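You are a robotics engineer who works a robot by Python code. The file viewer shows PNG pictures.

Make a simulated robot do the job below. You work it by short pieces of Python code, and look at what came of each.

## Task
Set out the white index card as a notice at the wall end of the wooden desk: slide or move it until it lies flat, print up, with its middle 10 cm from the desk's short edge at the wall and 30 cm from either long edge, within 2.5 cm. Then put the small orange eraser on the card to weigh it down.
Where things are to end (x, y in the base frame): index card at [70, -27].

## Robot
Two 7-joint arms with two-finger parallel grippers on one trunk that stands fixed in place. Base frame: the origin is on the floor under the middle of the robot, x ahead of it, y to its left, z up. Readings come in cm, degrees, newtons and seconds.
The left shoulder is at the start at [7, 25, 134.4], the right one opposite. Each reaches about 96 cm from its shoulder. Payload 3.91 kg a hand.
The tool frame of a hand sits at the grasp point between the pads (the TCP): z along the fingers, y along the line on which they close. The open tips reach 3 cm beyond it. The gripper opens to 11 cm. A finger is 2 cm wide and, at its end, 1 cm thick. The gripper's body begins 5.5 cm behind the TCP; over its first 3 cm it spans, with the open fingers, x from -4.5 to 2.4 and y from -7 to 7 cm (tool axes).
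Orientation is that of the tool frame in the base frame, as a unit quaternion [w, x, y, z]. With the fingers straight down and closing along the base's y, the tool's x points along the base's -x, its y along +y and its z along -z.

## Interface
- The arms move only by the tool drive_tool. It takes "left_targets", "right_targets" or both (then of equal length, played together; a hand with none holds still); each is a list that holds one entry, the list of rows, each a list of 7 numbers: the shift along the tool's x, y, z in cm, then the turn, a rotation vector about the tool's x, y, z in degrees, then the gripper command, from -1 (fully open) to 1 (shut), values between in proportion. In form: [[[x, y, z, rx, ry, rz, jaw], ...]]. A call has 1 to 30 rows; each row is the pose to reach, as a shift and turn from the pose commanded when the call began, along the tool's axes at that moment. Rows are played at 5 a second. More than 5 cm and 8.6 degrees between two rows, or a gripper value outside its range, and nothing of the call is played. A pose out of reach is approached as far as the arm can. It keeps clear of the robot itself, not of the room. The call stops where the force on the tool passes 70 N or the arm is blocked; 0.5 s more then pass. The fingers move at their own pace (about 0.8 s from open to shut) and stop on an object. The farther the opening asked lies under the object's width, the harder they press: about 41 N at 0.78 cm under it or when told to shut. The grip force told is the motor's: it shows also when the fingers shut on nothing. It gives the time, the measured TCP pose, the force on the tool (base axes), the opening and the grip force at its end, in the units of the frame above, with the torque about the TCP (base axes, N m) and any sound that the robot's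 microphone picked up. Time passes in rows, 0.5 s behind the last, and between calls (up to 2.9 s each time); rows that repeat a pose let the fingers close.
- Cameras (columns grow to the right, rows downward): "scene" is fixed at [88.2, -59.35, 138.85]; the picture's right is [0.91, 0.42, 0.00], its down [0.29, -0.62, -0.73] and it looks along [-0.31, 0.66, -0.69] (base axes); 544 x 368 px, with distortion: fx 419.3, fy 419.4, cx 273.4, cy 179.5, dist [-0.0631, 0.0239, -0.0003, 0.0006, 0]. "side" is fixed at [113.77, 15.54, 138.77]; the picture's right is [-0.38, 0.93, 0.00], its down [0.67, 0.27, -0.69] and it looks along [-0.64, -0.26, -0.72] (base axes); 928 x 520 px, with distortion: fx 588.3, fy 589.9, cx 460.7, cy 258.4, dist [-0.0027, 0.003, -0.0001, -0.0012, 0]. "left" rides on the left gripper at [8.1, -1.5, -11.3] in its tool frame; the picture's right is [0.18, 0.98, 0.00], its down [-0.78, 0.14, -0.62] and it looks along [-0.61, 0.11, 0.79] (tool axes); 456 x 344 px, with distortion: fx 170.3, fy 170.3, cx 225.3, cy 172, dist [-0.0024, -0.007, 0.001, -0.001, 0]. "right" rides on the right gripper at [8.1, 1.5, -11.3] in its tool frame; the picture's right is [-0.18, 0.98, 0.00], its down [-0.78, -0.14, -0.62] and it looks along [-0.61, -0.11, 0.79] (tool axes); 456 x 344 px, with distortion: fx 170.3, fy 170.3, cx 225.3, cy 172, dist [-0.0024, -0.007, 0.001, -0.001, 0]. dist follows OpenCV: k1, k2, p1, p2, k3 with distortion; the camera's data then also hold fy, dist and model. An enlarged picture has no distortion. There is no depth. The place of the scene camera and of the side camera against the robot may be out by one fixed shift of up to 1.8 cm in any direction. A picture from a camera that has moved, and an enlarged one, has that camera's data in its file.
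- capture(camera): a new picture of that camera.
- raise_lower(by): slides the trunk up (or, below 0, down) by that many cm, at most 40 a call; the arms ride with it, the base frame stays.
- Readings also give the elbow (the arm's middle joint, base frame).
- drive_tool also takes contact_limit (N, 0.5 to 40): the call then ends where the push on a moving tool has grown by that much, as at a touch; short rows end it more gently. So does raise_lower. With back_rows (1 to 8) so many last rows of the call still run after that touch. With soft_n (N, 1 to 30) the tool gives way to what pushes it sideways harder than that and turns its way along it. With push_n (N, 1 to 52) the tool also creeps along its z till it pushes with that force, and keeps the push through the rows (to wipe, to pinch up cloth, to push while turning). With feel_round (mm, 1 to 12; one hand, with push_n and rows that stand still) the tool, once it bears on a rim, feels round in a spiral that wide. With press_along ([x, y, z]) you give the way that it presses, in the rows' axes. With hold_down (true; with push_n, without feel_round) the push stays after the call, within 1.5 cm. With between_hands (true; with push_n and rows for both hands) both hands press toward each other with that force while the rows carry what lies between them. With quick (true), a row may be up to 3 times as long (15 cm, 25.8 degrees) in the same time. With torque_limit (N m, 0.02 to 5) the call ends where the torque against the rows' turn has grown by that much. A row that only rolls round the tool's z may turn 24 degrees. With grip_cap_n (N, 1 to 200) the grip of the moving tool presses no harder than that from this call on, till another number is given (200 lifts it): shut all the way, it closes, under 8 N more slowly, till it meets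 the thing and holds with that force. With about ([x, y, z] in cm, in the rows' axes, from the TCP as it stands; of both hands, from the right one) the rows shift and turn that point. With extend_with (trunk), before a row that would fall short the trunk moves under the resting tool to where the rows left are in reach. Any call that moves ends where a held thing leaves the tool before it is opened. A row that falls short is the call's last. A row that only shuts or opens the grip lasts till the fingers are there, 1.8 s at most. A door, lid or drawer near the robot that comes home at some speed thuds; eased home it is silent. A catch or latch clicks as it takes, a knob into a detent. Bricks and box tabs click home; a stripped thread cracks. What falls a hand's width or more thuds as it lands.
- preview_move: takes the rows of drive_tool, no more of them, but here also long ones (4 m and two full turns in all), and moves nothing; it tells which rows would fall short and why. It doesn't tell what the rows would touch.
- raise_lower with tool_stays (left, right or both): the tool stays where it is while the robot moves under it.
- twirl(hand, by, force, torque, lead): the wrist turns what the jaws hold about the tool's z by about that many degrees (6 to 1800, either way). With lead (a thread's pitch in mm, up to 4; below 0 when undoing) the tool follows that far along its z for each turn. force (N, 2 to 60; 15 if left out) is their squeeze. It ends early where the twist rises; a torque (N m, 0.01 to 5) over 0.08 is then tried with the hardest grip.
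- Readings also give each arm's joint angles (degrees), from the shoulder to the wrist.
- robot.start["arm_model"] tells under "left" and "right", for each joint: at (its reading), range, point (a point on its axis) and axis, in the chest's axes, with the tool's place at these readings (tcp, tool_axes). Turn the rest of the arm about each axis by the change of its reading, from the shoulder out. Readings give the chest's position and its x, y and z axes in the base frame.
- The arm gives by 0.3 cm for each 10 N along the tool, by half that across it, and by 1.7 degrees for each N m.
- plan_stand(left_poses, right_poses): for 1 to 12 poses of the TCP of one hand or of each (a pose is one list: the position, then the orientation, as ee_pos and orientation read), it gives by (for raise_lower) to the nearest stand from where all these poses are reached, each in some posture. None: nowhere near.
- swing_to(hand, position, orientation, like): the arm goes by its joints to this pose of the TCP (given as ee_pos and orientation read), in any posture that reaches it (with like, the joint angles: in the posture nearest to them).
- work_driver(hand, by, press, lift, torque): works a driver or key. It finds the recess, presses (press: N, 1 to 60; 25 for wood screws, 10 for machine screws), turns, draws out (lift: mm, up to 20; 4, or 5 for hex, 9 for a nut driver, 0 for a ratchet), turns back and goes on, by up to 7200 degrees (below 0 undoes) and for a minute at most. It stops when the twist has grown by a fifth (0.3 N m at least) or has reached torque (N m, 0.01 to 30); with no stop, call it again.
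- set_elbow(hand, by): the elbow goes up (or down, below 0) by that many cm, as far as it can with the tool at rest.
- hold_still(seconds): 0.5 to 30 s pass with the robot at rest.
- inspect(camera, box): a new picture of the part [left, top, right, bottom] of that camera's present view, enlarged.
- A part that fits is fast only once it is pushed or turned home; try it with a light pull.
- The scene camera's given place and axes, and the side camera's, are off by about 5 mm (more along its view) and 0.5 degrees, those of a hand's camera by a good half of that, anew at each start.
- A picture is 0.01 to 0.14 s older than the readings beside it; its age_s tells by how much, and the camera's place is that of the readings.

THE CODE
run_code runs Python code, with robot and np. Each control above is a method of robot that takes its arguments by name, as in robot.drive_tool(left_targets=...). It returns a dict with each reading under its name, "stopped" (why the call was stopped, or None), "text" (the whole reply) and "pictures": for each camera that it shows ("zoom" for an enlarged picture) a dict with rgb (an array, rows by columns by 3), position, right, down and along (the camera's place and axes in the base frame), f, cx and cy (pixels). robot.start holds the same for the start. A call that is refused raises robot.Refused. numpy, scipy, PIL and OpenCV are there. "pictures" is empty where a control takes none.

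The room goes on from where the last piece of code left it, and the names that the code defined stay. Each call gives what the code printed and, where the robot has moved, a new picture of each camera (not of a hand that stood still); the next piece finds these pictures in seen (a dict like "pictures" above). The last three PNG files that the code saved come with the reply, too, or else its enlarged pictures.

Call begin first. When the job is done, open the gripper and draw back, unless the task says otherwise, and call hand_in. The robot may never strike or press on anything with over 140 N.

Request:
begin()

```text
The code runs in /workdir/runs/start0.
time: 0.0
left_ee_pos: [58.82, 18.56, 100.66]
left_orientation: [-0.001, -0.001, 1.0, 0.0]
left_contact_force: [0.1, -0.4, -0.1]
left_ft_torque: [-0.02, -0.03, 0.01]
left_width: 11.01
left_grip_force: 0.1
left_joint angles: [39.1, 24.3, -37.6, 97.6, 43.9, -113.1, 41.2]
left_elbow: [31.39, 40.44, 106.76]
right_ee_pos: [58.36, -38.85, 99.82]
right_orientation: [-0.001, 0.0, 1.0, 0.0]
right_contact_force: [0.2, 0.3, 0.7]
right_ft_torque: [0.0, 0.01, -0.01]
right_width: 11.0
right_grip_force: 0.1
right_joint angles: [27.3, 31.3, -10.8, 95.0, 36.6, -115.2, 13.1]
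right_elbow: [24.39, -45.32, 104.56]
trunk travel left (down, up): [-77.9, 16.1]
chest position: [0.5, -0.11, 134.3]
chest axes: [[1.0, -0.0002, -0.0037], [0.0002, 1.0, 0.0005], [0.0037, -0.0005, 1.0]]
at 0 s; pictures: scene, right, left, side
```

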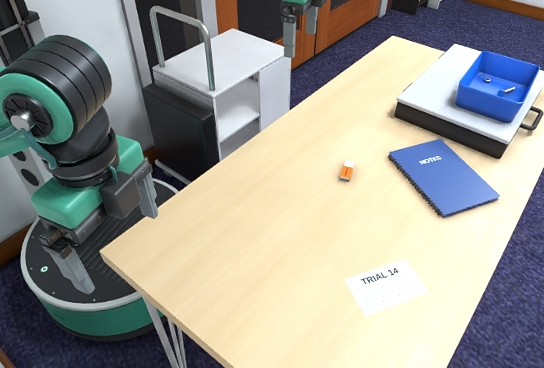

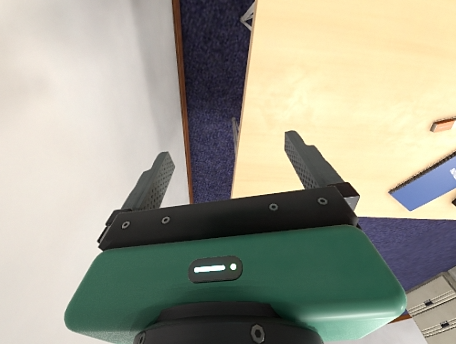

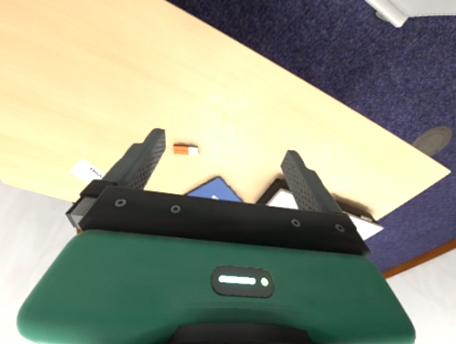

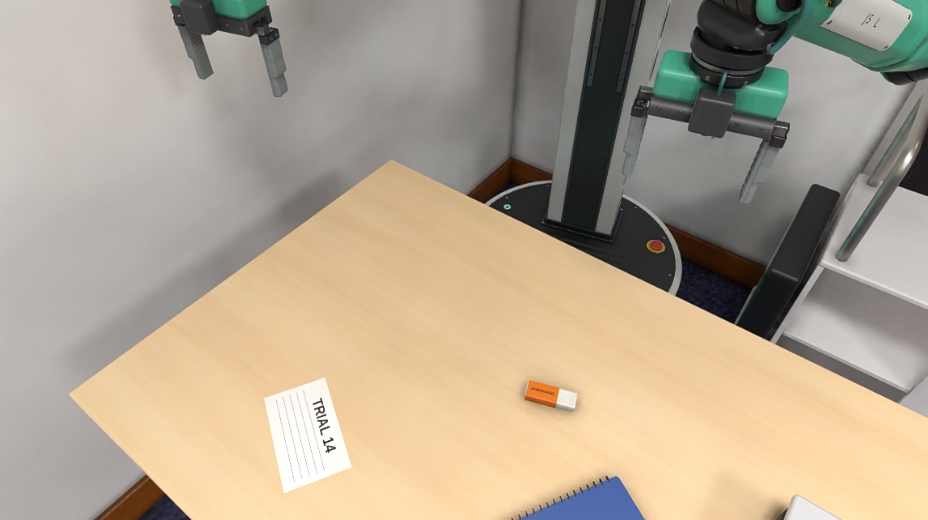

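```python
import cv2, numpy as np
from PIL import Image
print(robot.start.keys())
P=robot.start['pictures']
for k,v in P.items():
    print(k,{a:(b if a!='rgb' else b.shape) for a,b in v.items()})
print(robot.start['arm_model'])
for k in P:
    Image.fromarray(P[k]['rgb']).resize((P[k]['rgb'].shape[1]*2,P[k]['rgb'].shape[0]*2),Image.LANCZOS).save(f'/workdir/s_{k}.png') if k in('scene','side') else None
```

```text
dict_keys(['stopped', 'text', 'time', 'left_ee_pos', 'left_orientation', 'left_contact_force', 'left_ft_torque', 'left_width', 'left_grip_force', 'left_joint angles', 'left_elbow', 'right_ee_pos', 'right_orientation', 'right_contact_force', 'right_ft_torque', 'right_width', 'right_grip_force', 'right_joint angles', 'right_elbow', 'trunk travel left (down, up)', 'chest position', 'chest axes', 'pictures', 'arm_model'])
scene {'position': array([ 88.2 , -59.35, 138.85]), 'right': array([0.9074, 0.4202, 0.    ]), 'down': array([ 0.2886, -0.6232, -0.7269]), 'along': array([-0.3054,  0.6596, -0.6867]), 'f': 419.3, 'cx': 273.4, 'cy': 179.5, 'fy': 419.4, 'dist': array([-0.0631,  0.0239, -0.0003,  0.0006,  0.    ]), 'model': 'radial', 'age_s': 0.103, 'rgb': (368, 544, 3)}
right {'position': array([ 50.5 , -37.51, 111.14]), 'right': array([0.1795, 0.9837, 0.001 ]), 'down': array([ 0.7752, -0.1421,  0.6155]), 'along': array([ 0.6056, -0.1097, -0.7881]), 'f': 170.3, 'cx': 225.3, 'cy': 172.0, 'fy': 170.3, 'dist': array([-0.0024, -0.007 ,  0.001 , -0.001 ,  0.    ]), 'model': 'radial', 'age_s': 0.112, 'rgb': (344, 456, 3)}
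left {'position': array([ 50.77,  17.23, 112.05]), 'right': array([-0.178 ,  0.984 ,  0.0019]), 'down': array([0.7762, 0.1393, 0.615 ]), 'along': array([ 0.6048,  0.1109, -0.7886]), 'f': 170.3, 'cx': 225.3, 'cy': 172.0, 'fy': 170.3, 'dist': array([-0.0024, -0.007 ,  0.001 , -0.001 ,  0.    ]), 'model': 'radial', 'age_s': 0.102, 'rgb': (344, 456, 3)}
side {'position': array([113.77,  15.54, 138.77]), 'right': array([-0.3765,  0.9264,  0.    ]), 'down': array([ 0.6685,  0.2717, -0.6924]), 'along': array([-0.6414, -0.2607, -0.7216]), 'f': 588.3, 'cx': 460.7, 'cy': 258.4, 'fy': 589.9, 'dist': array([-0.0027,  0.003 , -0.0001, -0.0012,  0.    ]), 'model': 'radial', 'age_s': 0.113, 'rgb': (520, 928, 3)}
{'left': {'at': [39.08, 24.34, -37.62, 97.56, 43.88, -113.11, 41.16], 'range': [[-66.0, 170.0], [-23.0, 147.0], [-147.0, 147.0], [2.0, 144.0], [-164.0, 164.0], [-115.0, 115.0], [-172.0, 172.0]], 'point': [[6.5, 17.51, 0.05], [6.5, 25.07, 0.05], [13.42, 30.01, -8.42], [31.12, 40.43, -27.55], [40.64, 33.93, -24.17], [57.99, 18.7, -14.18], [58.03, 18.7, -19.68]], 'axis': [[0.0, -1.0, 0.0005], [0.7739, 0.0003, 0.6333], [-0.577, -0.4118, 0.7053], [-0.2657, -0.7219, -0.6389], [-0.6897, 0.6054, -0.3972], [-0.6584, -0.7527, -0.0038], [-0.0064, 0.0005, 1.0]], 'slides': [False, False, False, False, False, False, False], 'tcp': [58.11, 18.69, -33.17], 'tool_axes': [[-1.0, 0.0003, -0.0064], [0.0003, 1.0, -0.0005], [0.0064, -0.0005, -1.0]]}, 'right': {'at': [27.31, 31.27, -10.83, 94.95, 36.59, -115.21, 13.09], 'range': [[-66.0, 170.0], [-23.0, 147.0], [-147.0, 147.0], [2.0, 144.0], [-164.0, 164.0], [-115.0, 115.0], [-172.0, 172.0]], 'point': [[6.5, -17.37, 0.07], [6.5, -24.93, 0.07], [11.24, -31.17, -9.02], [24.13, -45.39, -29.51], [35.48, -43.97, -25.84], [57.59, -38.81, -14.99], [57.62, -38.81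, -20.49]], 'axis': [[0.0, -1.0, 0.0005], [-0.8868, -0.0002, -0.4621], [0.395, -0.5194, -0.7578], [-0.069, -0.8393, 0.5393], [0.8786, 0.2049, 0.4314], [0.2263, -0.9741, 0.0019], [0.0063, -0.0005, -1.0]], 'slides': [False, False, False, False, False, False, False], 'tcp': [57.71, -38.82, -33.99], 'tool_axes': [[-1.0, 0.0002, -0.0063], [0.0002, 1.0, -0.0005], [0.0063, -0.0005, -1.0]]}}
at 0 s; pictures: s_scene.png, s_side.png
```

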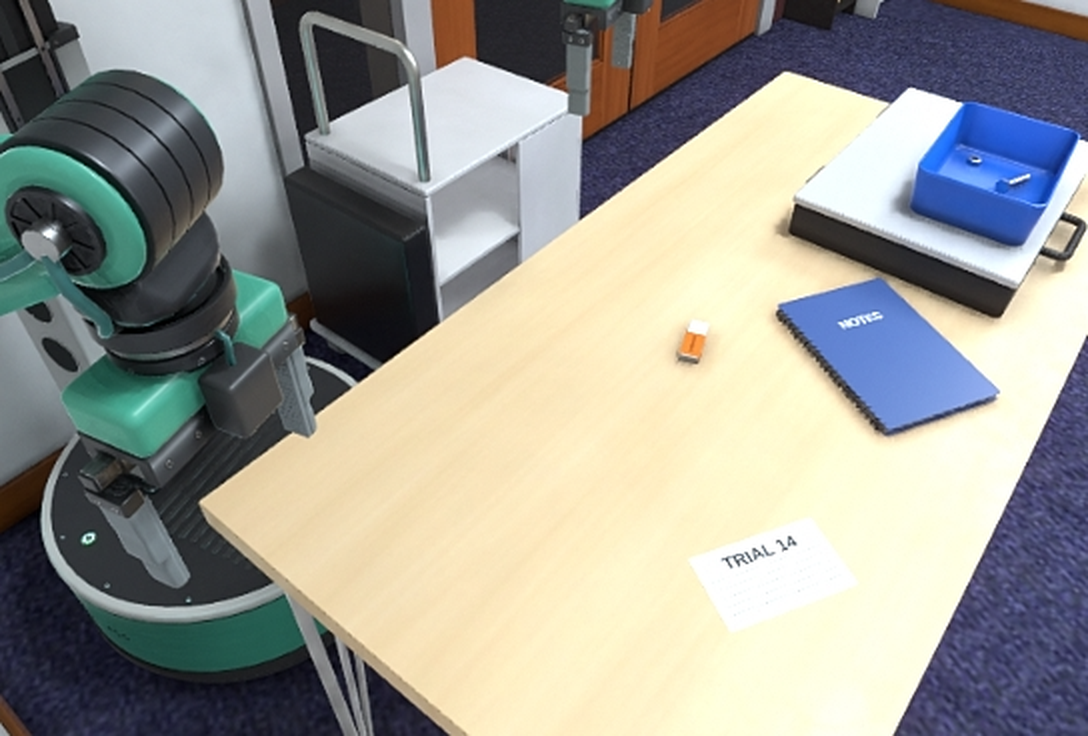

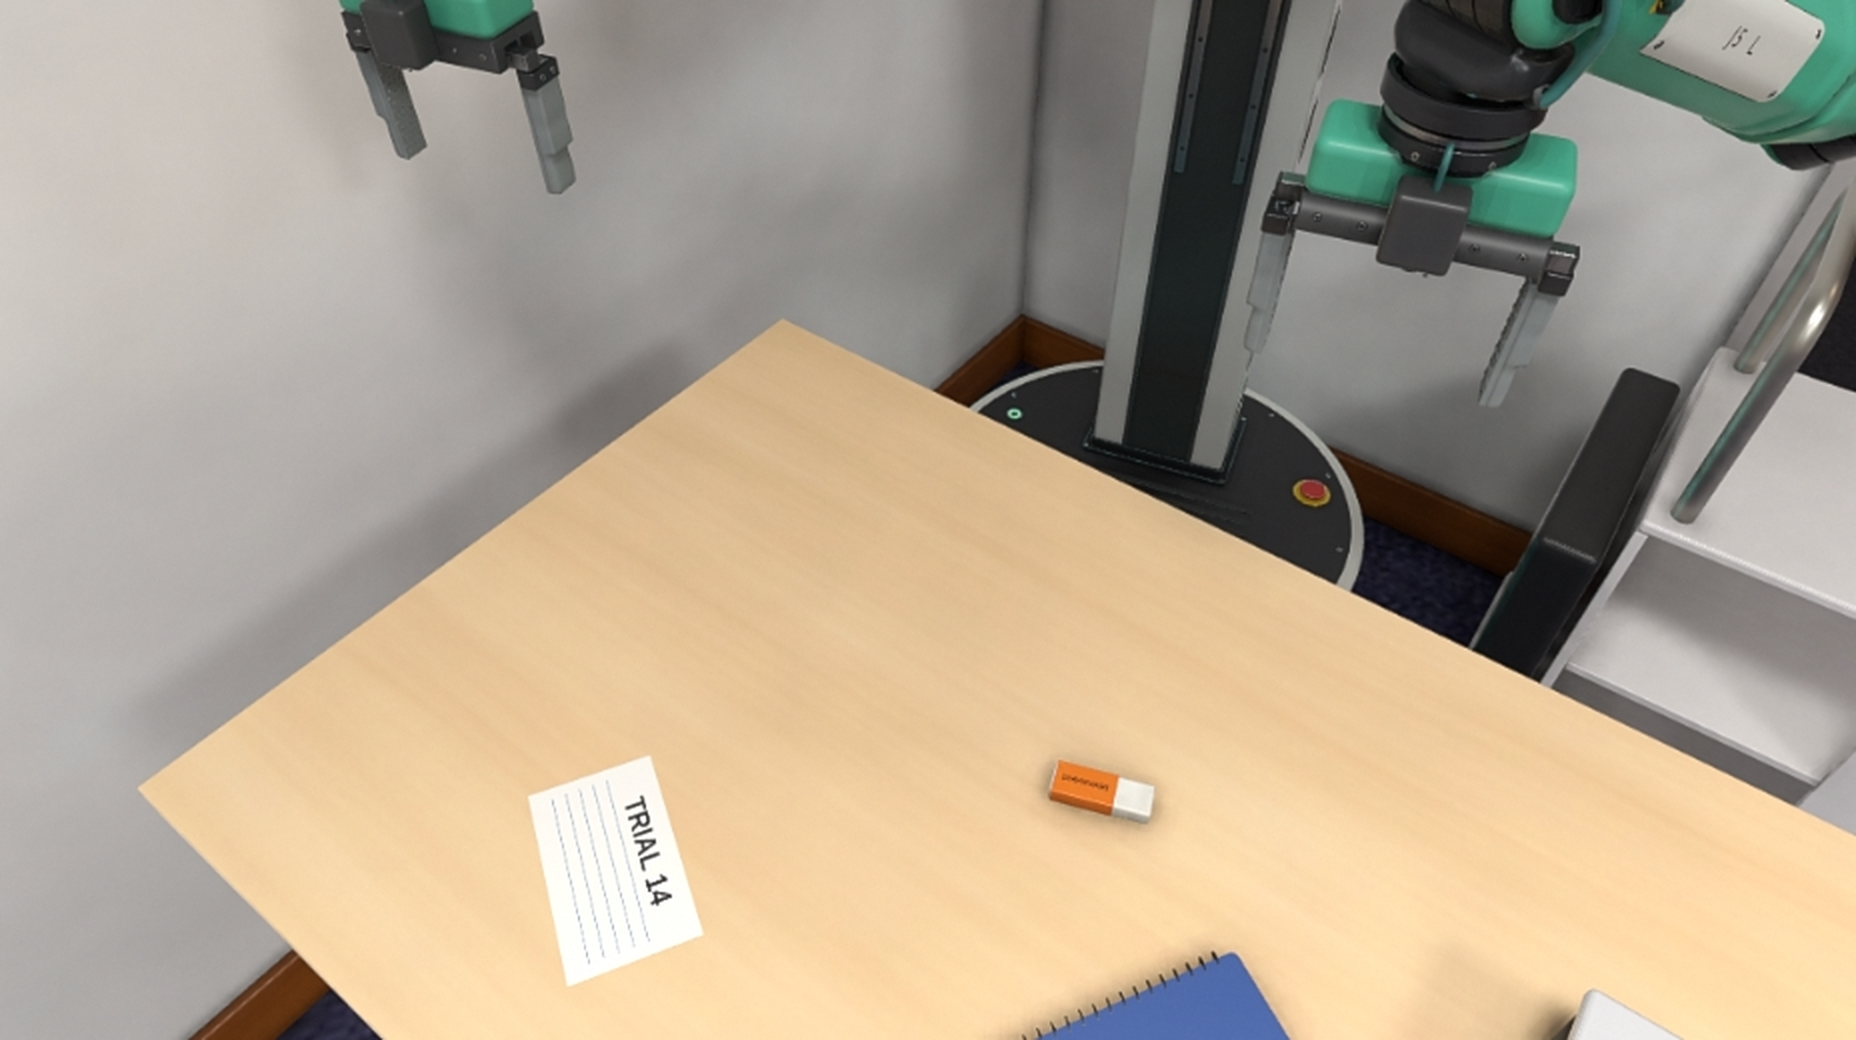

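```python
def ray(c,u,v):
    K=np.array([[c['f'],0,c['cx']],[0,c.get('fy',c['f']),c['cy']],[0,0,1.]])
    d=c.get('dist',None)
    d=np.zeros(5) if d is None else np.array(d,float)
    p=cv2.undistortPoints(np.array([[[u,v]]],float),K,d)[0,0]
    r=np.array(c['right'])*p[0]+np.array(c['down'])*p[1]+np.array(c['along'])
    return np.array(c['position'],float),r/np.linalg.norm(r)
def onz(c,u,v,z):
    o,r=ray(c,u,v); return o+r*(z-o[2])/r[2]
def tri(*obs):
    A=np.zeros((3,3));b=np.zeros(3);R=[]
    for c,u,v in obs:
        o,r=ray(c,u,v);M=np.eye(3)-np.outer(r,r);A+=M;b+=M@o;R.append((o,M))
    p=np.linalg.solve(A,b)
    return p,[round(float(np.linalg.norm(M@(p-o))),2) for o,M in R]
def proj(c,p):
    q=np.array(p,float)-c['position']
    x=np.array([q@c['right'],q@c['down'],q@c['along']])
    K=np.array([[c['f'],0,c['cx']],[0,c.get('fy',c['f']),c['cy']],[0,0,1.]])
    d=c.get('dist',None); d=np.zeros(5) if d is None else np.array(d,float)
    return cv2.projectPoints(x[None],np.zeros(3),np.zeros(3),K,d)[0][0,0]
np.set_printoptions(precision=2,suppress=True)
S,D,L,R=P['scene'],P['side'],P['left'],P['right']
h=lambda x:(x-0.5)/2
pairs={'deskNear':((201,503),(783,319)),'cardTL':((689,558),(650,756)),'cardTR':((811,518),(703,934)),'cardBR':((857,586),(568,986)),'cardBL':((732,631),(528,797)),'eras':((694,338),(1103,787)),'nb':((779,306),(1235,953))}
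for k,(a,b) in pairs.items():
    print(k,tri((S,h(a[0]),h(a[1])),(D,h(b[0]),h(b[1]))))
print(tri((S,h(694),h(338)),(D,h(1103),h(787)),(L,186,150)))
```

```text
deskNear (array([ 37.31, -29.22,  73.61]), [0.07, 0.07])
cardTL (array([ 82.21, -15.78,  74.4 ]), [0.23, 0.23])
cardTR (array([91.27, -6.84, 74.46]), [0.18, 0.18])
cardBR (array([ 96.59, -12.3 ,  74.28]), [0.19, 0.19])
cardBL (array([ 87.69, -21.16,  74.49]), [0.16, 0.16])
eras (array([73.92, 11.61, 75.3 ]), [0.38, 0.38])
nb (array([81.35, 21.27, 75.39]), [0.33, 0.33])
(array([73.9 , 11.59, 75.28]), [0.38, 0.38, 0.05])
at 0 s; pictures: none, as the robot has not moved
```

```python
for z in (73.8,74.4):
    print('z',z)
    A=onz(D,h(783),h(319),z);B=onz(D,h(138),h(789),z);C=onz(D,h(1855),h(833),z);E=onz(D,h(381),h(1039),z)
    print(A,B,C,E, np.linalg.norm(A-B))
    u=(B-A)/np.linalg.norm(B-A);v=(C-A)/np.linalg.norm(C-A)
    print(u,v,(E-B)/np.linalg.norm(E-B), u@v)
    print('target',(A+B)/2+10*v)
    print('scene',onz(S,h(201),h(503),z),onz(S,h(785),h(71),z),onz(S,h(466),h(735),z),onz(S,h(897),h(735),z),onz(S,h(1087),h(338),z))
    print('left',onz(L,450,171,z),onz(L,168,1,z))
    print('right',onz(R,231,197,z),onz(R,257,1,z),onz(R,400,218,z))
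```

```text
z 73.8
[ 37.63 -29.08  73.8 ] [ 96.28 -44.51  73.8 ] [59.23 54.88 73.8 ] [102.83 -20.23  73.8 ] 60.64534151390187
[ 0.97 -0.25  0.  ] [0.25 0.97 0.  ] [0.26 0.97 0.  ] -0.005460623245412925
target [ 69.45 -27.11  73.8 ]
scene [ 37.38 -29.27  73.8 ] [66.35 90.09 73.8 ] [ 71.32 -37.87  73.8 ] [101.78 -24.02  73.8 ] [115.86  33.42  73.8 ]
left [67.98 87.46 73.8 ] [47.38  7.36 73.8 ]
right [ 89.32 -42.73  73.8 ] [ 46.54 -31.66  73.8 ] [111.04  15.31  73.8 ]
z 74.4
[ 38.33 -28.67  74.4 ] [ 96.44 -43.96  74.4 ] [59.74 54.52 74.4 ] [102.93 -19.9   74.4 ] 60.08527987147704
[ 0.97 -0.25  0.  ] [0.25 0.97 0.  ] [0.26 0.97 0.  ] -0.005460623245413034
target [ 69.88 -26.63  74.4 ]
scene [ 37.84 -29.55  74.4 ] [66.55 88.71 74.4 ] [ 71.48 -38.07  74.4 ] [101.66 -24.35  74.4 ] [115.61  32.56  74.4 ]
left [67.71 86.36 74.4 ] [47.43  7.51 74.4 ]
right [ 88.7  -42.65  74.4 ] [ 46.61 -31.75  74.4 ] [110.06  14.46  74.4 ]
at 0 s; pictures: none, as the robot has not moved
```

```python
from scipy.spatial.transform import Rotation as Rot
print('wall base',onz(R,192,190,0),onz(R,182,5,0),onz(D,h(1022),h(360),0),onz(D,h(300),h(1015),0))
print('handle foot',tri((S,h(424),h(178)),(D,h(1683),h(517))))
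print('handle foot2',tri((S,h(324),h(131)),(D,h(1745),h(368))))
print('handle top',tri((S,h(408),h(55)),(D,h(1820),h(315))))
print('black',tri((S,h(404),h(240)),(D,h(1545),h(543))))
def Rtool(tilt,yaw,roll=0):
    # fingers down, leaning forward by tilt toward heading yaw
    R0=np.array([[-1,0,0],[0,1,0],[0,0,-1.]])
    return Rot.from_euler('z',yaw,degrees=True).as_matrix()@Rot.from_euler('y',-tilt,degrees=True).as_matrix()@R0@Rot.from_euler('z',roll,degrees=True).as_matrix()
def quat(M):
    q=Rot.from_matrix(M).as_quat();return [q[3],q[0],q[1],q[2]]
def mat(q): return Rot.from_quat([q[1],q[2],q[3],q[0]]).as_matrix()
for tilt in (15,20,25,30,35):
  for yaw in (15,30):
    M=Rtool(tilt,yaw)
    ps=[list(np.array(t)-3*M[:,2]-M[:,0])+quat(M) for t in ([88,-15.5,74.4],[88,-15.5,80],[68.5,-28.5,74.4])]
    print(tilt,yaw,robot.plan_stand(right_poses=ps)['text'])
```

```text
wall base [150.74 -86.21   0.  ] [ 33.79 -55.02   0.  ] [-54.4  -32.55   0.  ] [ 91.75 -71.4    0.  ]
handle foot (array([10.  , 55.36, 55.32]), [0.84, 0.84])
handle foot2 (array([-18.56,  62.94,  55.09]), [0.86, 0.86])
handle top (array([ 9.03, 55.84, 79.04]), [0.61, 0.61])
black (array([11.12, 44.99, 48.28]), [0.76, 0.76])
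15 15 by: None
15 30 by: None
20 15 by: None
20 30 by: None
25 15 by: None
25 30 by: None
30 15 by: -30.0
30 30 by: -30.0
35 15 by: -30.0
35 30 by: -30.0
at 0 s; pictures: scene, side
```

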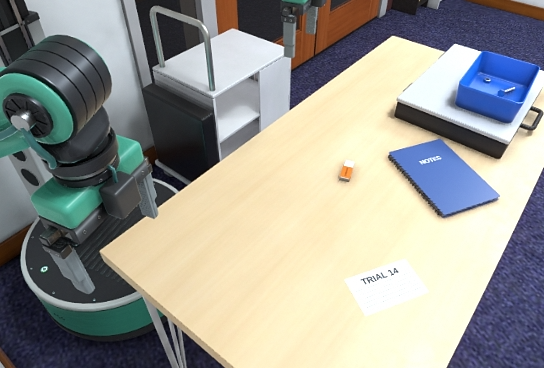

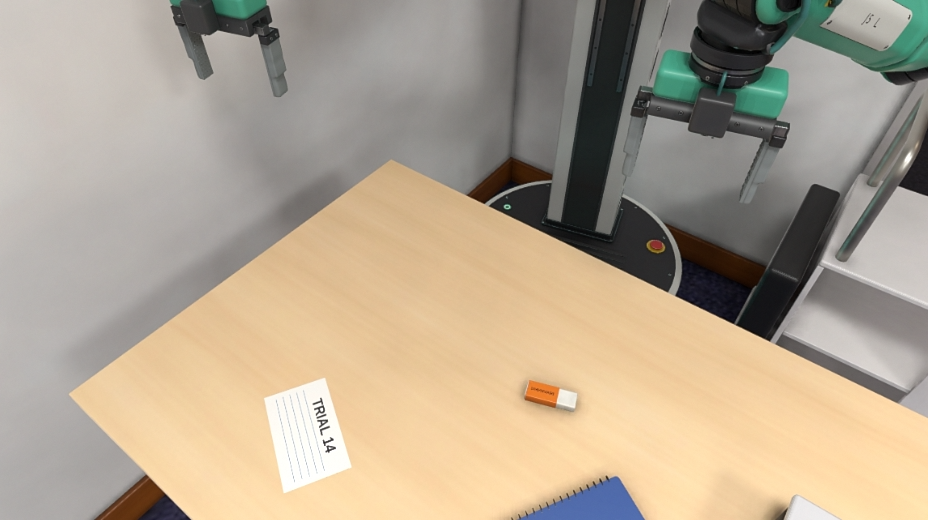

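```python
import io,contextlib
for tilt in (30,35,40,45,50):
  for cp in ([88,-15.5],[86.8,-16.6]):
    yaw=15
    M=Rtool(tilt,yaw)
    ps=[list(np.array(t)-3*M[:,2]-M[:,0])+quat(M) for t in (cp+[74.4],cp+[78],[cp[0]-19.5,cp[1]-13,74.4])]
    print(tilt,cp,robot.plan_stand(right_poses=ps)['text'])
AM=robot.start['arm_model']
def fk(hand,q,chest=None):
    m=AM[hand];T=np.eye(4);pts=[]
    for i in range(7):
        p=np.array(m['point'][i]);a=np.array(m['axis'][i]);a=a/np.linalg.norm(a)
        pts.append((T@np.r_[p,1])[:3])
        Rm=Rot.from_rotvec(a*np.radians(q[i]-m['at'][i])).as_matrix()
        X=np.eye(4);X[:3,:3]=Rm;X[:3,3]=p-Rm@p;T=T@X
    tcp=(T@np.r_[m['tcp'],1])[:3];ax=T[:3,:3]@np.array(m['tool_axes']).T
    c=np.array(chest if chest is not None else [0.5,-0.11,134.3])
    return np.array(pts)+c,tcp+c,ax
print(fk('right',AM['right']['at']))
def walld(p): 
    n=np.array([0.253,0.9675]);return (np.array(p)[:2]-np.array([33.8,-55.0]))@n
print(walld(robot.start['right_elbow']))
```

```text
30 [88, -15.5] by: -30.0
30 [86.8, -16.6] by: -30.0
35 [88, -15.5] by: -40.0
35 [86.8, -16.6] by: -40.0
40 [88, -15.5] by: -40.0
40 [86.8, -16.6] by: -40.0
45 [88, -15.5] by: -40.0
45 [86.8, -16.6] by: -40.0
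50 [88, -15.5] by: -40.0
50 [86.8, -16.6] by: -40.0
(array([[  7.  , -17.48, 134.37],
       [  7.  , -25.04, 134.37],
       [ 11.74, -31.28, 125.28],
       [ 24.63, -45.5 , 104.79],
       [ 35.98, -44.08, 108.46],
       [ 58.09, -38.92, 119.31],
       [ 58.12, -38.92, 113.81]]), array([ 58.21, -38.93, 100.31]), array([[-1.  ,  0.  ,  0.01],
       [ 0.  ,  1.  , -0.  ],
       [-0.01, -0.  , -1.  ]]))
6.98467
at 0 s; pictures: scene, side
```

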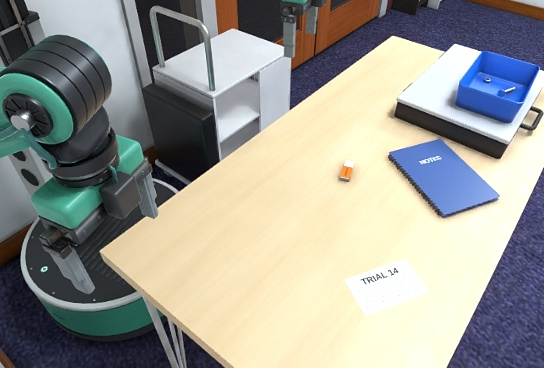

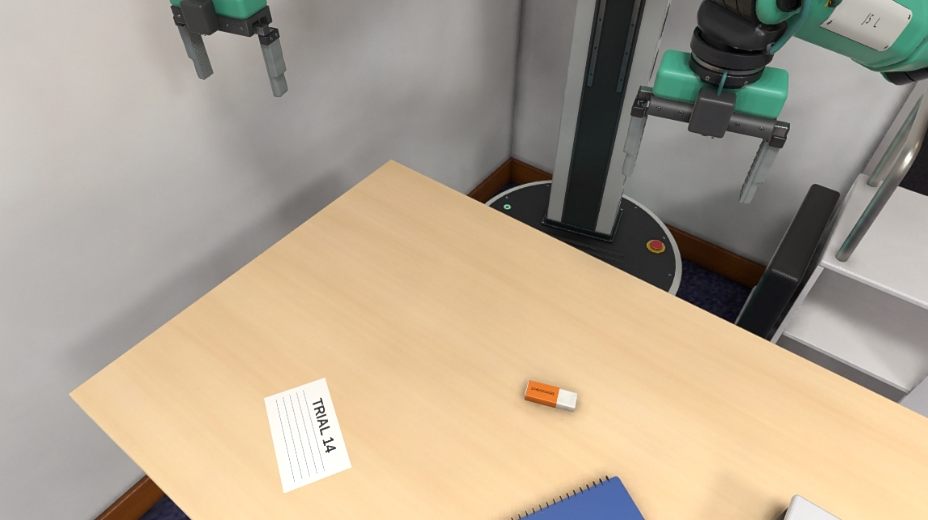

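```python
from scipy.optimize import least_squares
for e in (2,10,15,20,25,30,40,50,60):
    q=list(AM['right']['at']);q[3]=e
    p,t,a=fk('right',q);print(e,round(np.linalg.norm(p[5]-p[1]),1),end='; ')
print()
def ik(hand,pos,M,q0,chestz,w=0.003):
    rg=np.array(AM[hand]['range']);q0=np.clip(np.array(q0,float),rg[:,0]+.01,rg[:,1]-.01)
    def f(q):
        p,t,a=fk(hand,q,[0.5,-0.11,chestz])
        return np.r_[t-pos,Rot.from_matrix(a@M.T).as_rotvec()*30,w*(q-q0)]
    r=least_squares(f,q0,bounds=(rg[:,0],rg[:,1]))
    p,t,a=fk(hand,r.x,[0.5,-0.11,chestz])
    return r.x,np.linalg.norm(r.fun[:6]),p[3]
for dz in (-15,-20,-25,-30):
  for tilt in (20,30,40):
    M=Rtool(tilt,15);q=AM['right']['at']
    for t in ([87.5,-16,74.4],[68,-29,74.4]):
        q,e,el=ik('right',np.array(t)-3*M[:,2]-M[:,0],M,q,134.3+dz)
        print(dz,tilt,t,q.round(0),round(e,2),el,round(walld(el),1))
```

```text
2 77.1; 10 77.1; 15 76.9; 20 76.5; 25 76.1; 30 75.4; 40 73.7; 50 71.5; 60 68.7; 
-15 20 [87.5, -16, 74.4] [ 69.  -4. -23.   6.  24. -54. -10.] 1.02 [ 44.9  -21.31 106.95] 35.4
-15 20 [68, -29, 74.4] [ 68.   6. -21.   2.  33. -66. -25.] 15.18 [ 44.6  -28.69 106.05] 28.2
-15 30 [87.5, -16, 74.4] [ 57.   1. -24.  30.  23. -55.  -5.] 0.01 [ 41.55 -24.98  99.11] 31.0
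-15 30 [68, -29, 74.4] [ 23.  23. -17.  89.  28. -75.   1.] 0.0 [ 23.08 -40.42  86.07] 11.4
-15 40 [87.5, -16, 74.4] [ 49.   4. -24.  43.  22. -49.  -3.] 0.0 [ 38.4  -27.06  94.58] 28.2
-15 40 [68, -29, 74.4] [ 17.  25. -15.  93.  28. -63.   1.] 0.0 [ 19.75 -41.38  85.1 ] 9.6
-20 20 [87.5, -16, 74.4] [ 69.  -2. -24.  16.  24. -63.  -7.] 0.02 [ 44.89 -22.53 101.62] 34.2
-20 20 [68, -29, 74.4] [ 31.  22. -17.  88.  29. -92.   1.] 0.0 [ 27.73 -39.4   83.25] 13.6
-20 30 [87.5, -16, 74.4] [ 57.   3. -25.  39.  23. -63.  -2.] 0.0 [ 41.43 -26.24  93.94] 29.8
-20 30 [68, -29, 74.4] [ 25.  24. -16.  94.  29. -82.   2.] 0.0 [ 24.39 -40.94  81.98] 11.2
-20 40 [87.5, -16, 74.4] [ 49.   5. -24.  50.  22. -56.  -1.] 0.0 [ 38.57 -28.04  89.9 ] 27.3
-20 40 [68, -29, 74.4] [ 19.  26. -14.  98.  29. -70.   2.] 0.0 [ 20.99 -41.9   80.84] 9.4
-25 20 [87.5, -16, 74.4] [ 67.  -0. -25.  27.  24. -73.  -4.] 0.01 [ 44.63 -24.14  95.66] 32.6
-25 20 [68, -29, 74.4] [ 34.  22. -16.  91.  30. -98.   2.] 0.0 [ 29.37 -39.73  79.57] 13.7
-25 30 [87.5, -16, 74.4] [ 58.   4. -25.  45.  23. -69.  -1.] 0.0 [ 41.85 -27.01  89.72] 29.1
-25 30 [68, -29, 74.4] [ 28.  24. -14.  97.  31. -88.   3.] 0.0 [ 26.11 -41.15  78.07] 11.5
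-25 40 [87.5, -16, 74.4] [ 51.   6. -24.  56.  22. -62.   1.] 0.0 [ 39.2  -28.69  85.82] 26.8
-25 40 [68, -29, 74.4] [ 22.  26. -13. 102.  30. -77.   3.] 0.0 [ 22.68 -42.14  76.72] 9.6
-30 20 [87.5, -16, 74.4] [ 69.   1. -25.  33.  25. -79.  -3.] 0.01 [ 44.97 -24.86  91.6 ] 32.0
-30 20 [68, -29, 74.4] [  38.   22.  -15.   94.   31. -104.    3.] 0.0 [ 31.31 -39.72  76.12] 14.2
-30 30 [87.5, -16, 74.4] [ 60.   5. -24.  49.  24. -75.   0.] 0.0 [ 42.58 -27.47  86.12] 28.9
-30 30 [68, -29, 74.4] [ 32.  24. -13. 100.  32. -94.   4.] 0.0 [ 28.18 -41.14  74.43] 12.0
-30 40 [87.5, -16, 74.4] [ 53.   7. -23.  59.  23. -68.   2.] 0.0 [ 40.12 -29.11  82.22] 26.7
-30 40 [68, -29, 74.4] [ 26.  26. -11. 105.  31. -84.   4.] 0.0 [ 24.81 -42.17  72.85] 10.1
at 0 s; pictures: none, as the robot has not moved
```

```python
st=dict(robot.start)
def upd(r):
    for k,v in r.items():
        if k not in('pictures',): st[k]=v
    return r
def pose(hand): return np.array(st[hand+'_ee_pos'],float),mat(st[hand+'_orientation'])
def jaw(w): return float(np.clip(1-w/5.5,-1,1))
def rows_to(hand,p,M,w,step=2.5,astep=5,n=None,hold=0):
    p0,M0=pose(hand)
    if M is None: M=M0
    d=M0.T@(np.array(p,float)-p0);rv=Rot.from_matrix(M0.T@M).as_rotvec(degrees=True)
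    if n is None: n=int(max(1,np.ceil(np.linalg.norm(d)/step),np.ceil(np.linalg.norm(rv)/astep)))
    rows=[[float(x) for x in np.r_[d*i/n,rv*i/n]]+[jaw(w)] for i in range(1,n+1)]
    return rows+[rows[-1]]*hold
def show(hand):
    p,M=pose(hand)
    print(hand,'pos',p,'z',M[:,2],'y',M[:,1],'F',st[hand+'_contact_force'],'T',st[hand+'_ft_torque'],'w',st[hand+'_width'],'g',st[hand+'_grip_force'],'elbow',st[hand+'_elbow'],'wall',round(walld(st[hand+'_elbow']),1),'q',st[hand+'_joint angles'],'chest',st['chest position'],'stopped',st['stopped'])
def go(hand,p,M,w,step=2.5,astep=5,n=None,hold=0,**kw):
    r=upd(robot.drive_tool(**{hand+'_targets':[rows_to(hand,p,M,w,step,astep,n,hold)]},**kw));show(hand);return r
def prev(hand,p,M,w=11):
    print(robot.preview_move(**{hand+'_targets':[rows_to(hand,p,M,w)]})['text'])
prev('left',[63,36,111],Rtool(28,0))
prev('right',[72,-24,102],Rtool(30,15))
r=go('right',[62,-33,100],Rtool(8,4),11,step=1.5)
print(r['text'])
```

```text
every row is in reach
every row is in reach
right pos [ 62.16 -33.02 100.01] z [ 0.14  0.01 -0.99] y [-0.07  1.   -0.  ] F [0.5, 0.2, 0.9] T [-0.01, 0.0, 0.0] w 11.0 g 0.1 elbow [26.65, -46.29, 107.0] wall 6.6 q [32.4, 33.6, -23.8, 95.4, 40.7, -103.9, 19.8] chest [0.53, -0.06, 134.34] stopped None
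time: 1.5
left_ee_pos: [58.82, 18.58, 100.66]
left_orientation: [-0.001, -0.001, 1.0, 0.0]
left_contact_force: [-0.3, 0.8, -0.9]
left_ft_torque: [-0.01, 0.0, -0.01]
left_width: 11.01
left_grip_force: 0.1
left_joint angles: [39.1, 24.3, -37.7, 97.6, 43.9, -113.2, 41.2]
left_elbow: [31.39, 40.44, 106.76]
right_ee_pos: [62.16, -33.02, 100.01]
right_orientation: [0.069, -0.033, 0.997, 0.002]
right_contact_force: [0.5, 0.2, 0.9]
right_ft_torque: [-0.01, 0.0, 0.0]
right_width: 11.0
right_grip_force: 0.1
right_joint angles: [32.4, 33.6, -23.8, 95.4, 40.7, -103.9, 19.8]
right_elbow: [26.65, -46.29, 107.0]
right joints allow a turn about the tool's z of: [200.0, -210.0]
trunk travel left (down, up): [-77.9, 16.1]
chest position: [0.53, -0.06, 134.34]
chest axes: [[1.0, -0.0001, -0.004], [0.0001, 1.0, 0.0002], [0.004, -0.0002, 1.0]]
at 2 s; pictures: scene, right, side
```

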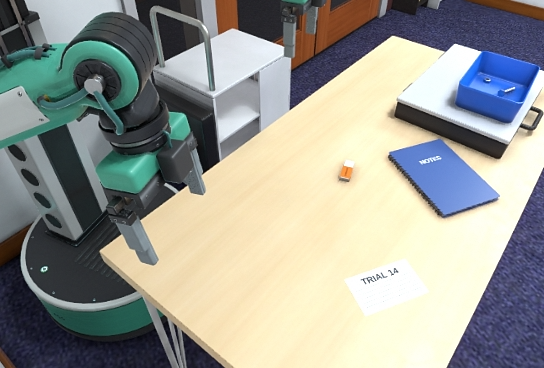

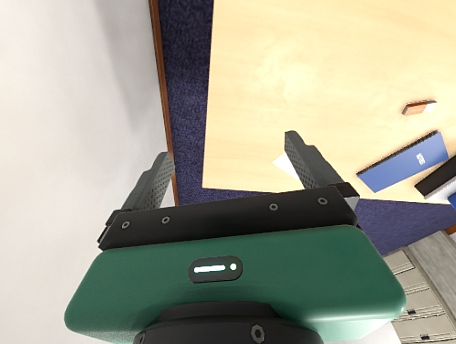

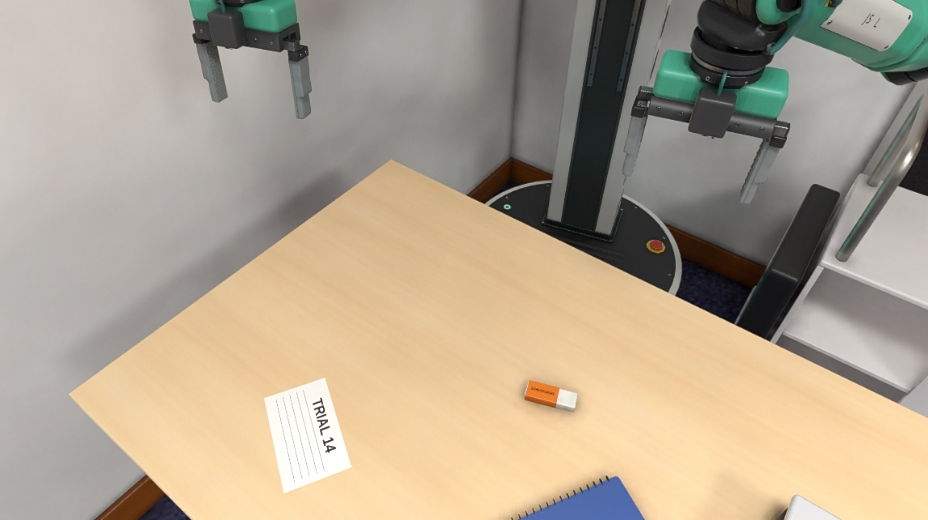

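```python
r=upd(robot.set_elbow(hand='right',by=-4));show('right')
r=go('right',[68,-27,100],Rtool(12,7),11,step=1.5)
```

```text
right pos [ 62.13 -33.03  99.99] z [ 0.14  0.01 -0.99] y [-0.07  1.    0.  ] F [-0.4, -0.4, 0.2] T [-0.01, -0.01, 0.0] w 11.0 g 0.0 elbow [26.4, -40.21, 102.8] wall 12.4 q [28.5, 22.8, -10.6, 95.5, 27.4, -110.6, 9.2] chest [0.51, -0.09, 134.31] stopped None
right pos [ 67.86 -27.07 100.13] z [ 0.2   0.02 -0.98] y [-0.13  0.99 -0.  ] F [0.1, -0.8, 0.0] T [0.01, -0.01, -0.02] w 11.0 g 0.1 elbow [30.82, -36.25, 104.05] wall 17.4 q [35.3, 17.1, -16.4, 87.1, 24.0, -104.7, 8.5] chest [0.51, 0.07, 134.3] stopped None
at 5 s; pictures: scene, right, side
```

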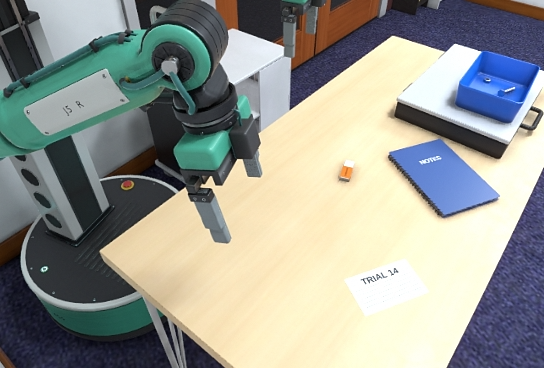

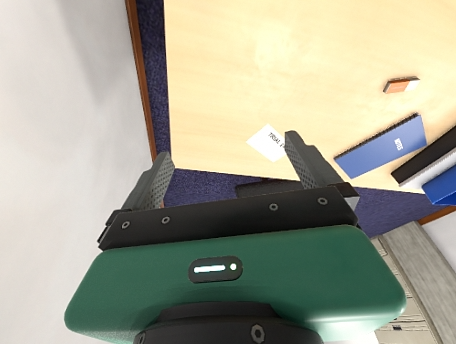

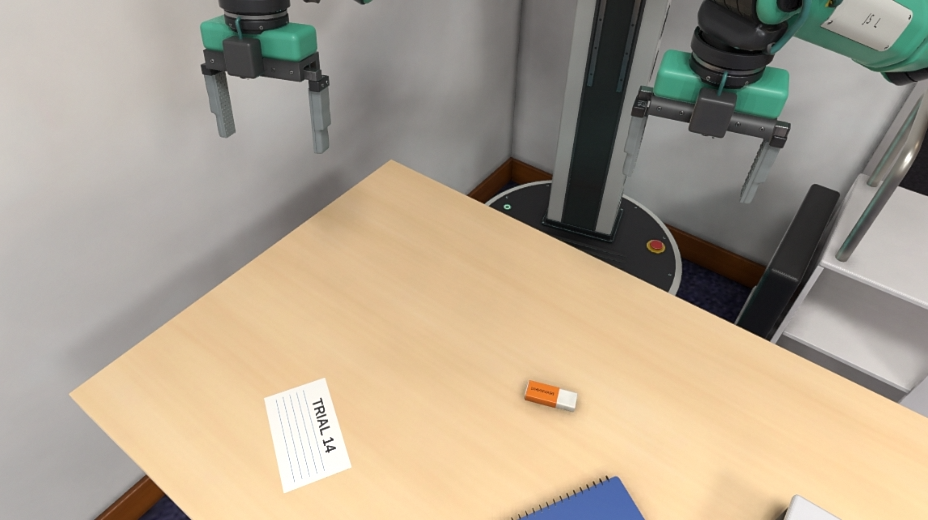

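```python
R1=seen['right']
r=go('left',[63,36,111],Rtool(28,0),11,step=2)
r=go('right',[81,-18.5,104],Rtool(28,15),11,step=2)
r=upd(robot.raise_lower(by=-18));show('right');show('left')
```

```text
left pos [ 62.94  36.06 111.05] z [ 0.47 -0.   -0.88] y [0. 1. 0.] F [-0.3, -0.3, 0.7] T [-0.01, 0.01, 0.0] w 11.01 g 0.0 elbow [25.04, 55.81, 115.95] wall 105.0 q [40.4, 52.0, -33.4, 108.6, 49.5, -87.6, 34.8] chest [0.57, 0.15, 134.33] stopped None
right pos [ 80.98 -18.64 103.98] z [ 0.46  0.12 -0.88] y [-0.25  0.97 -0.  ] F [0.2, 0.3, 0.0] T [0.0, 0.01, 0.03] w 11.0 g 0.1 elbow [37.82, -30.28, 109.55] wall 24.9 q [48.2, 8.4, -20.4, 67.6, 21.3, -82.9, 1.6] chest [0.6, 0.17, 134.33] stopped None
right pos [ 80.85 -18.57  86.14] z [ 0.46  0.12 -0.88] y [-0.25  0.97 -0.  ] F [0.3, 0.3, 0.1] T [0.02, -0.02, -0.01] w 11.0 g 0.1 elbow [37.89, -30.17, 91.45] wall 25.1 q [48.2, 8.2, -20.1, 67.4, 21.0, -82.7, 1.4] chest [0.39, 0.2, 116.52] stopped None
left pos [62.86 36.01 93.29] z [ 0.47 -0.   -0.88] y [0. 1. 0.] F [0.6, 0.2, -0.8] T [0.0, -0.05, 0.01] w 11.01 g 0.1 elbow [24.76, 55.91, 98.14] wall 105.0 q [40.7, 52.4, -34.1, 108.6, 49.7, -87.1, 35.2] chest [0.39, 0.2, 116.52] stopped None
at 14 s; pictures: scene, right, left, side
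```

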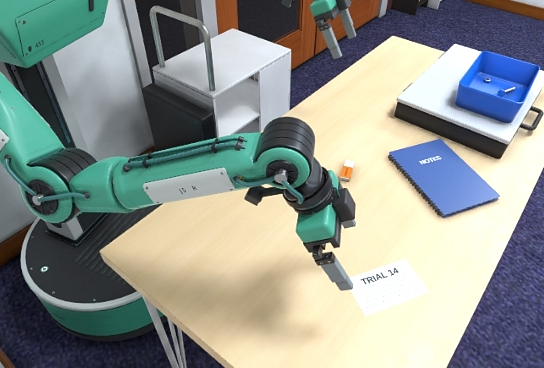

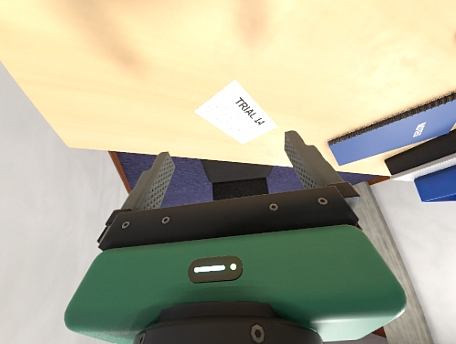

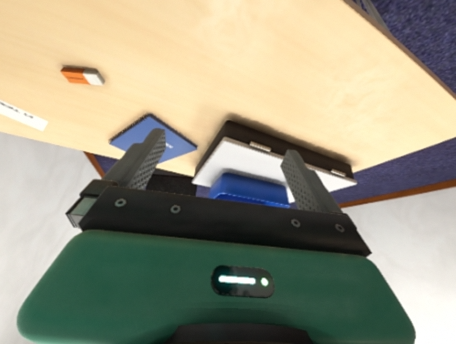

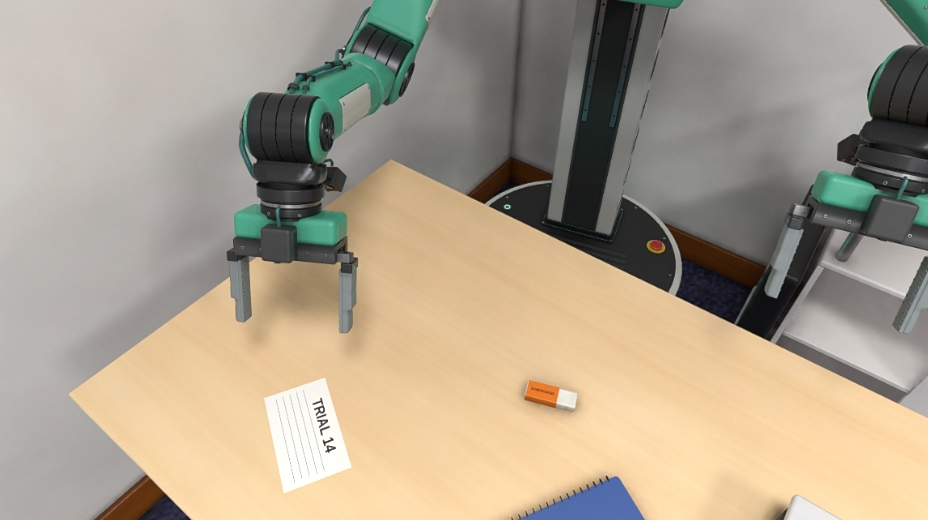

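```python
R2=seen['right'];L2=seen['left']
for z in (74,74.4,75):
    c=[onz(R2,*uv,z) for uv in [(235,79),(277,126),(243,144),(195,111)]]
    print(z,np.array(c),np.mean(c,0),[round(np.linalg.norm(c[i]-c[i-1]),1) for i in range(4)])
M=Rtool(28,15)
def tcp_for(tip,M): return np.array(tip,float)-3*M[:,2]-M[:,0]
r=go('right',tcp_for([87.3,-16.0,77.5],M),M,2.0,step=1.2,hold=2)
```

```text
74 [[ 82.17 -16.29  74.  ]
 [ 90.74  -7.7   74.  ]
 [ 96.1  -12.6   74.  ]
 [ 87.43 -21.33  74.  ]] [ 89.11 -14.48  74.  ] [np.float64(7.3), np.float64(12.1), np.float64(7.3), np.float64(12.3)]
74.4 [[ 81.87 -16.38  74.4 ]
 [ 90.26  -7.97  74.4 ]
 [ 95.5  -12.77  74.4 ]
 [ 87.01 -21.31  74.4 ]] [ 88.66 -14.61  74.4 ] [np.float64(7.1), np.float64(11.9), np.float64(7.1), np.float64(12.0)]
75 [[ 81.43 -16.51  75.  ]
 [ 89.53  -8.39  75.  ]
 [ 94.59 -13.02  75.  ]
 [ 86.39 -21.27  75.  ]] [ 87.98 -14.8   75.  ] [np.float64(6.9), np.float64(11.5), np.float64(6.9), np.float64(11.6)]
right pos [ 86.86 -16.29  80.61] z [ 0.45  0.12 -0.89] y [-0.25  0.97 -0.  ] F [0.0, 0.7, 0.0] T [0.01, 0.0, 0.02] w 2.04 g 0.0 elbow [41.43, -25.9, 96.06] wall 30.1 q [57.0, 2.1, -21.2, 40.5, 20.3, -67.0, -3.2] chest [0.44, 0.22, 116.51] stopped None
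at 17 s; pictures: scene, right, side
```

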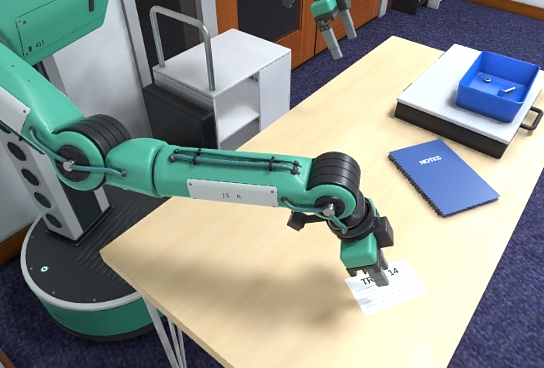

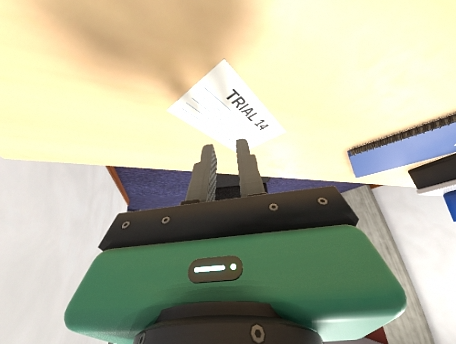

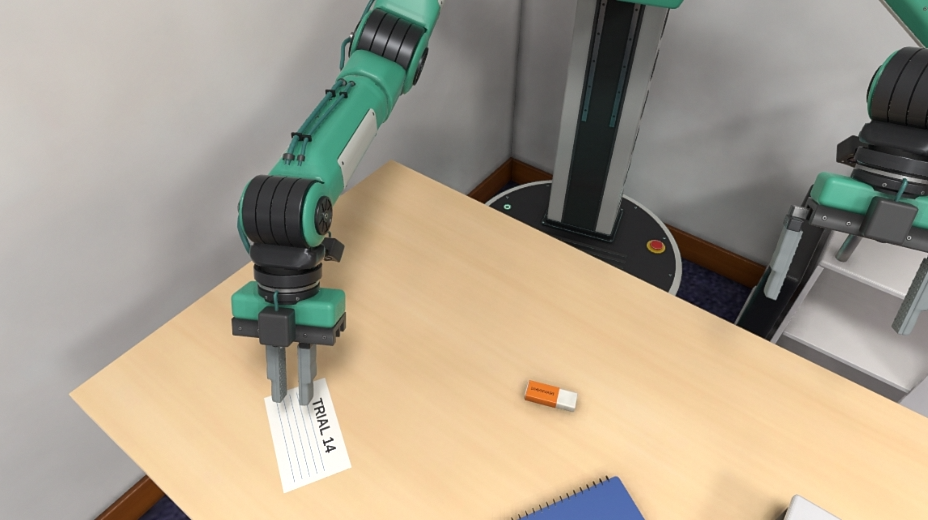

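```python
r=go('right',tcp_for([87.3,-16.0,75.6],M),M,2.0,step=0.5,contact_limit=3)
if not r['stopped']:
    r=go('right',tcp_for([87.3,-16.0,72.6],M),M,2.0,step=0.15,contact_limit=3)
print(r['text'])
def tip(hand='right'):
    p,Mm=pose(hand);return p+3*Mm[:,2]+Mm[:,0]
print(tip())
z=robot.inspect(camera='side',box=[220,340,400,510])
```

```text
right pos [ 86.93 -16.07  78.58] z [ 0.45  0.13 -0.88] y [-0.27  0.96  0.01] F [-0.6, -0.4, 0.5] T [-0.03, -0.01, -0.01] w 2.04 g 0.2 elbow [41.48, -25.28, 95.93] wall 30.7 q [56.5, 1.7, -20.9, 38.3, 20.9, -64.2, -4.6] chest [0.46, 0.23, 116.4] stopped None
right pos [ 86.79 -16.16  76.72] z [ 0.45  0.12 -0.88] y [-0.26  0.97 -0.  ] F [-0.2, 0.4, 1.4] T [0.02, 0.0, -0.04] w 2.04 g 0.5 elbow [41.43, -25.0, 96.08] wall 31.0 q [56.3, 1.1, -21.2, 35.3, 20.1, -61.3, -4.4] chest [0.44, 0.25, 116.4] stopped stopped in row 17 (right hand): the force on the tool changed by as much as was asked; the commanded pose now lies on the row's line, as far along as the tool got
time: 21.6
left_ee_pos: [62.98, 35.98, 93.1]
left_orientation: [0.241, 0.001, 0.97, 0.0]
left_contact_force: [-0.2, 0.3, 0.1]
left_ft_torque: [-0.02, 0.01, -0.03]
left_width: 11.01
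left_grip_force: 0.1
left_joint angles: [40.7, 52.2, -34.2, 108.5, 49.6, -87.1, 35.1]
left_elbow: [24.75, 55.88, 98.41]
right_ee_pos: [86.79, -16.16, 76.72]
right_orientation: [0.24, -0.127, 0.962, 0.031]
right_contact_force: [-0.2, 0.4, 1.4]
right_ft_torque: [0.02, 0.0, -0.04]
right_width: 2.04
right_grip_force: 0.5
right_joint angles: [56.3, 1.1, -21.2, 35.3, 20.1, -61.3, -4.4]
right_elbow: [41.43, -25.0, 96.08]
right joints allow a turn about the tool's z of: [190.0, -180.0]
trunk travel left (down, up): [-60.1, 33.9]
chest position: [0.44, 0.25, 116.4]
chest axes: [[1.0, 0.0, -0.0042], [0.0, 1.0, -0.0012], [0.0042, 0.0012, 1.0]]
stopped in row 17 (right hand): the force on the tool changed by as much as was asked; the commanded pose now lies on the row's line, as far along as the tool got
[ 87.3  -16.03  73.6 ]
at 22 s; pictures: scene, right, side, 039_zoom.png
```

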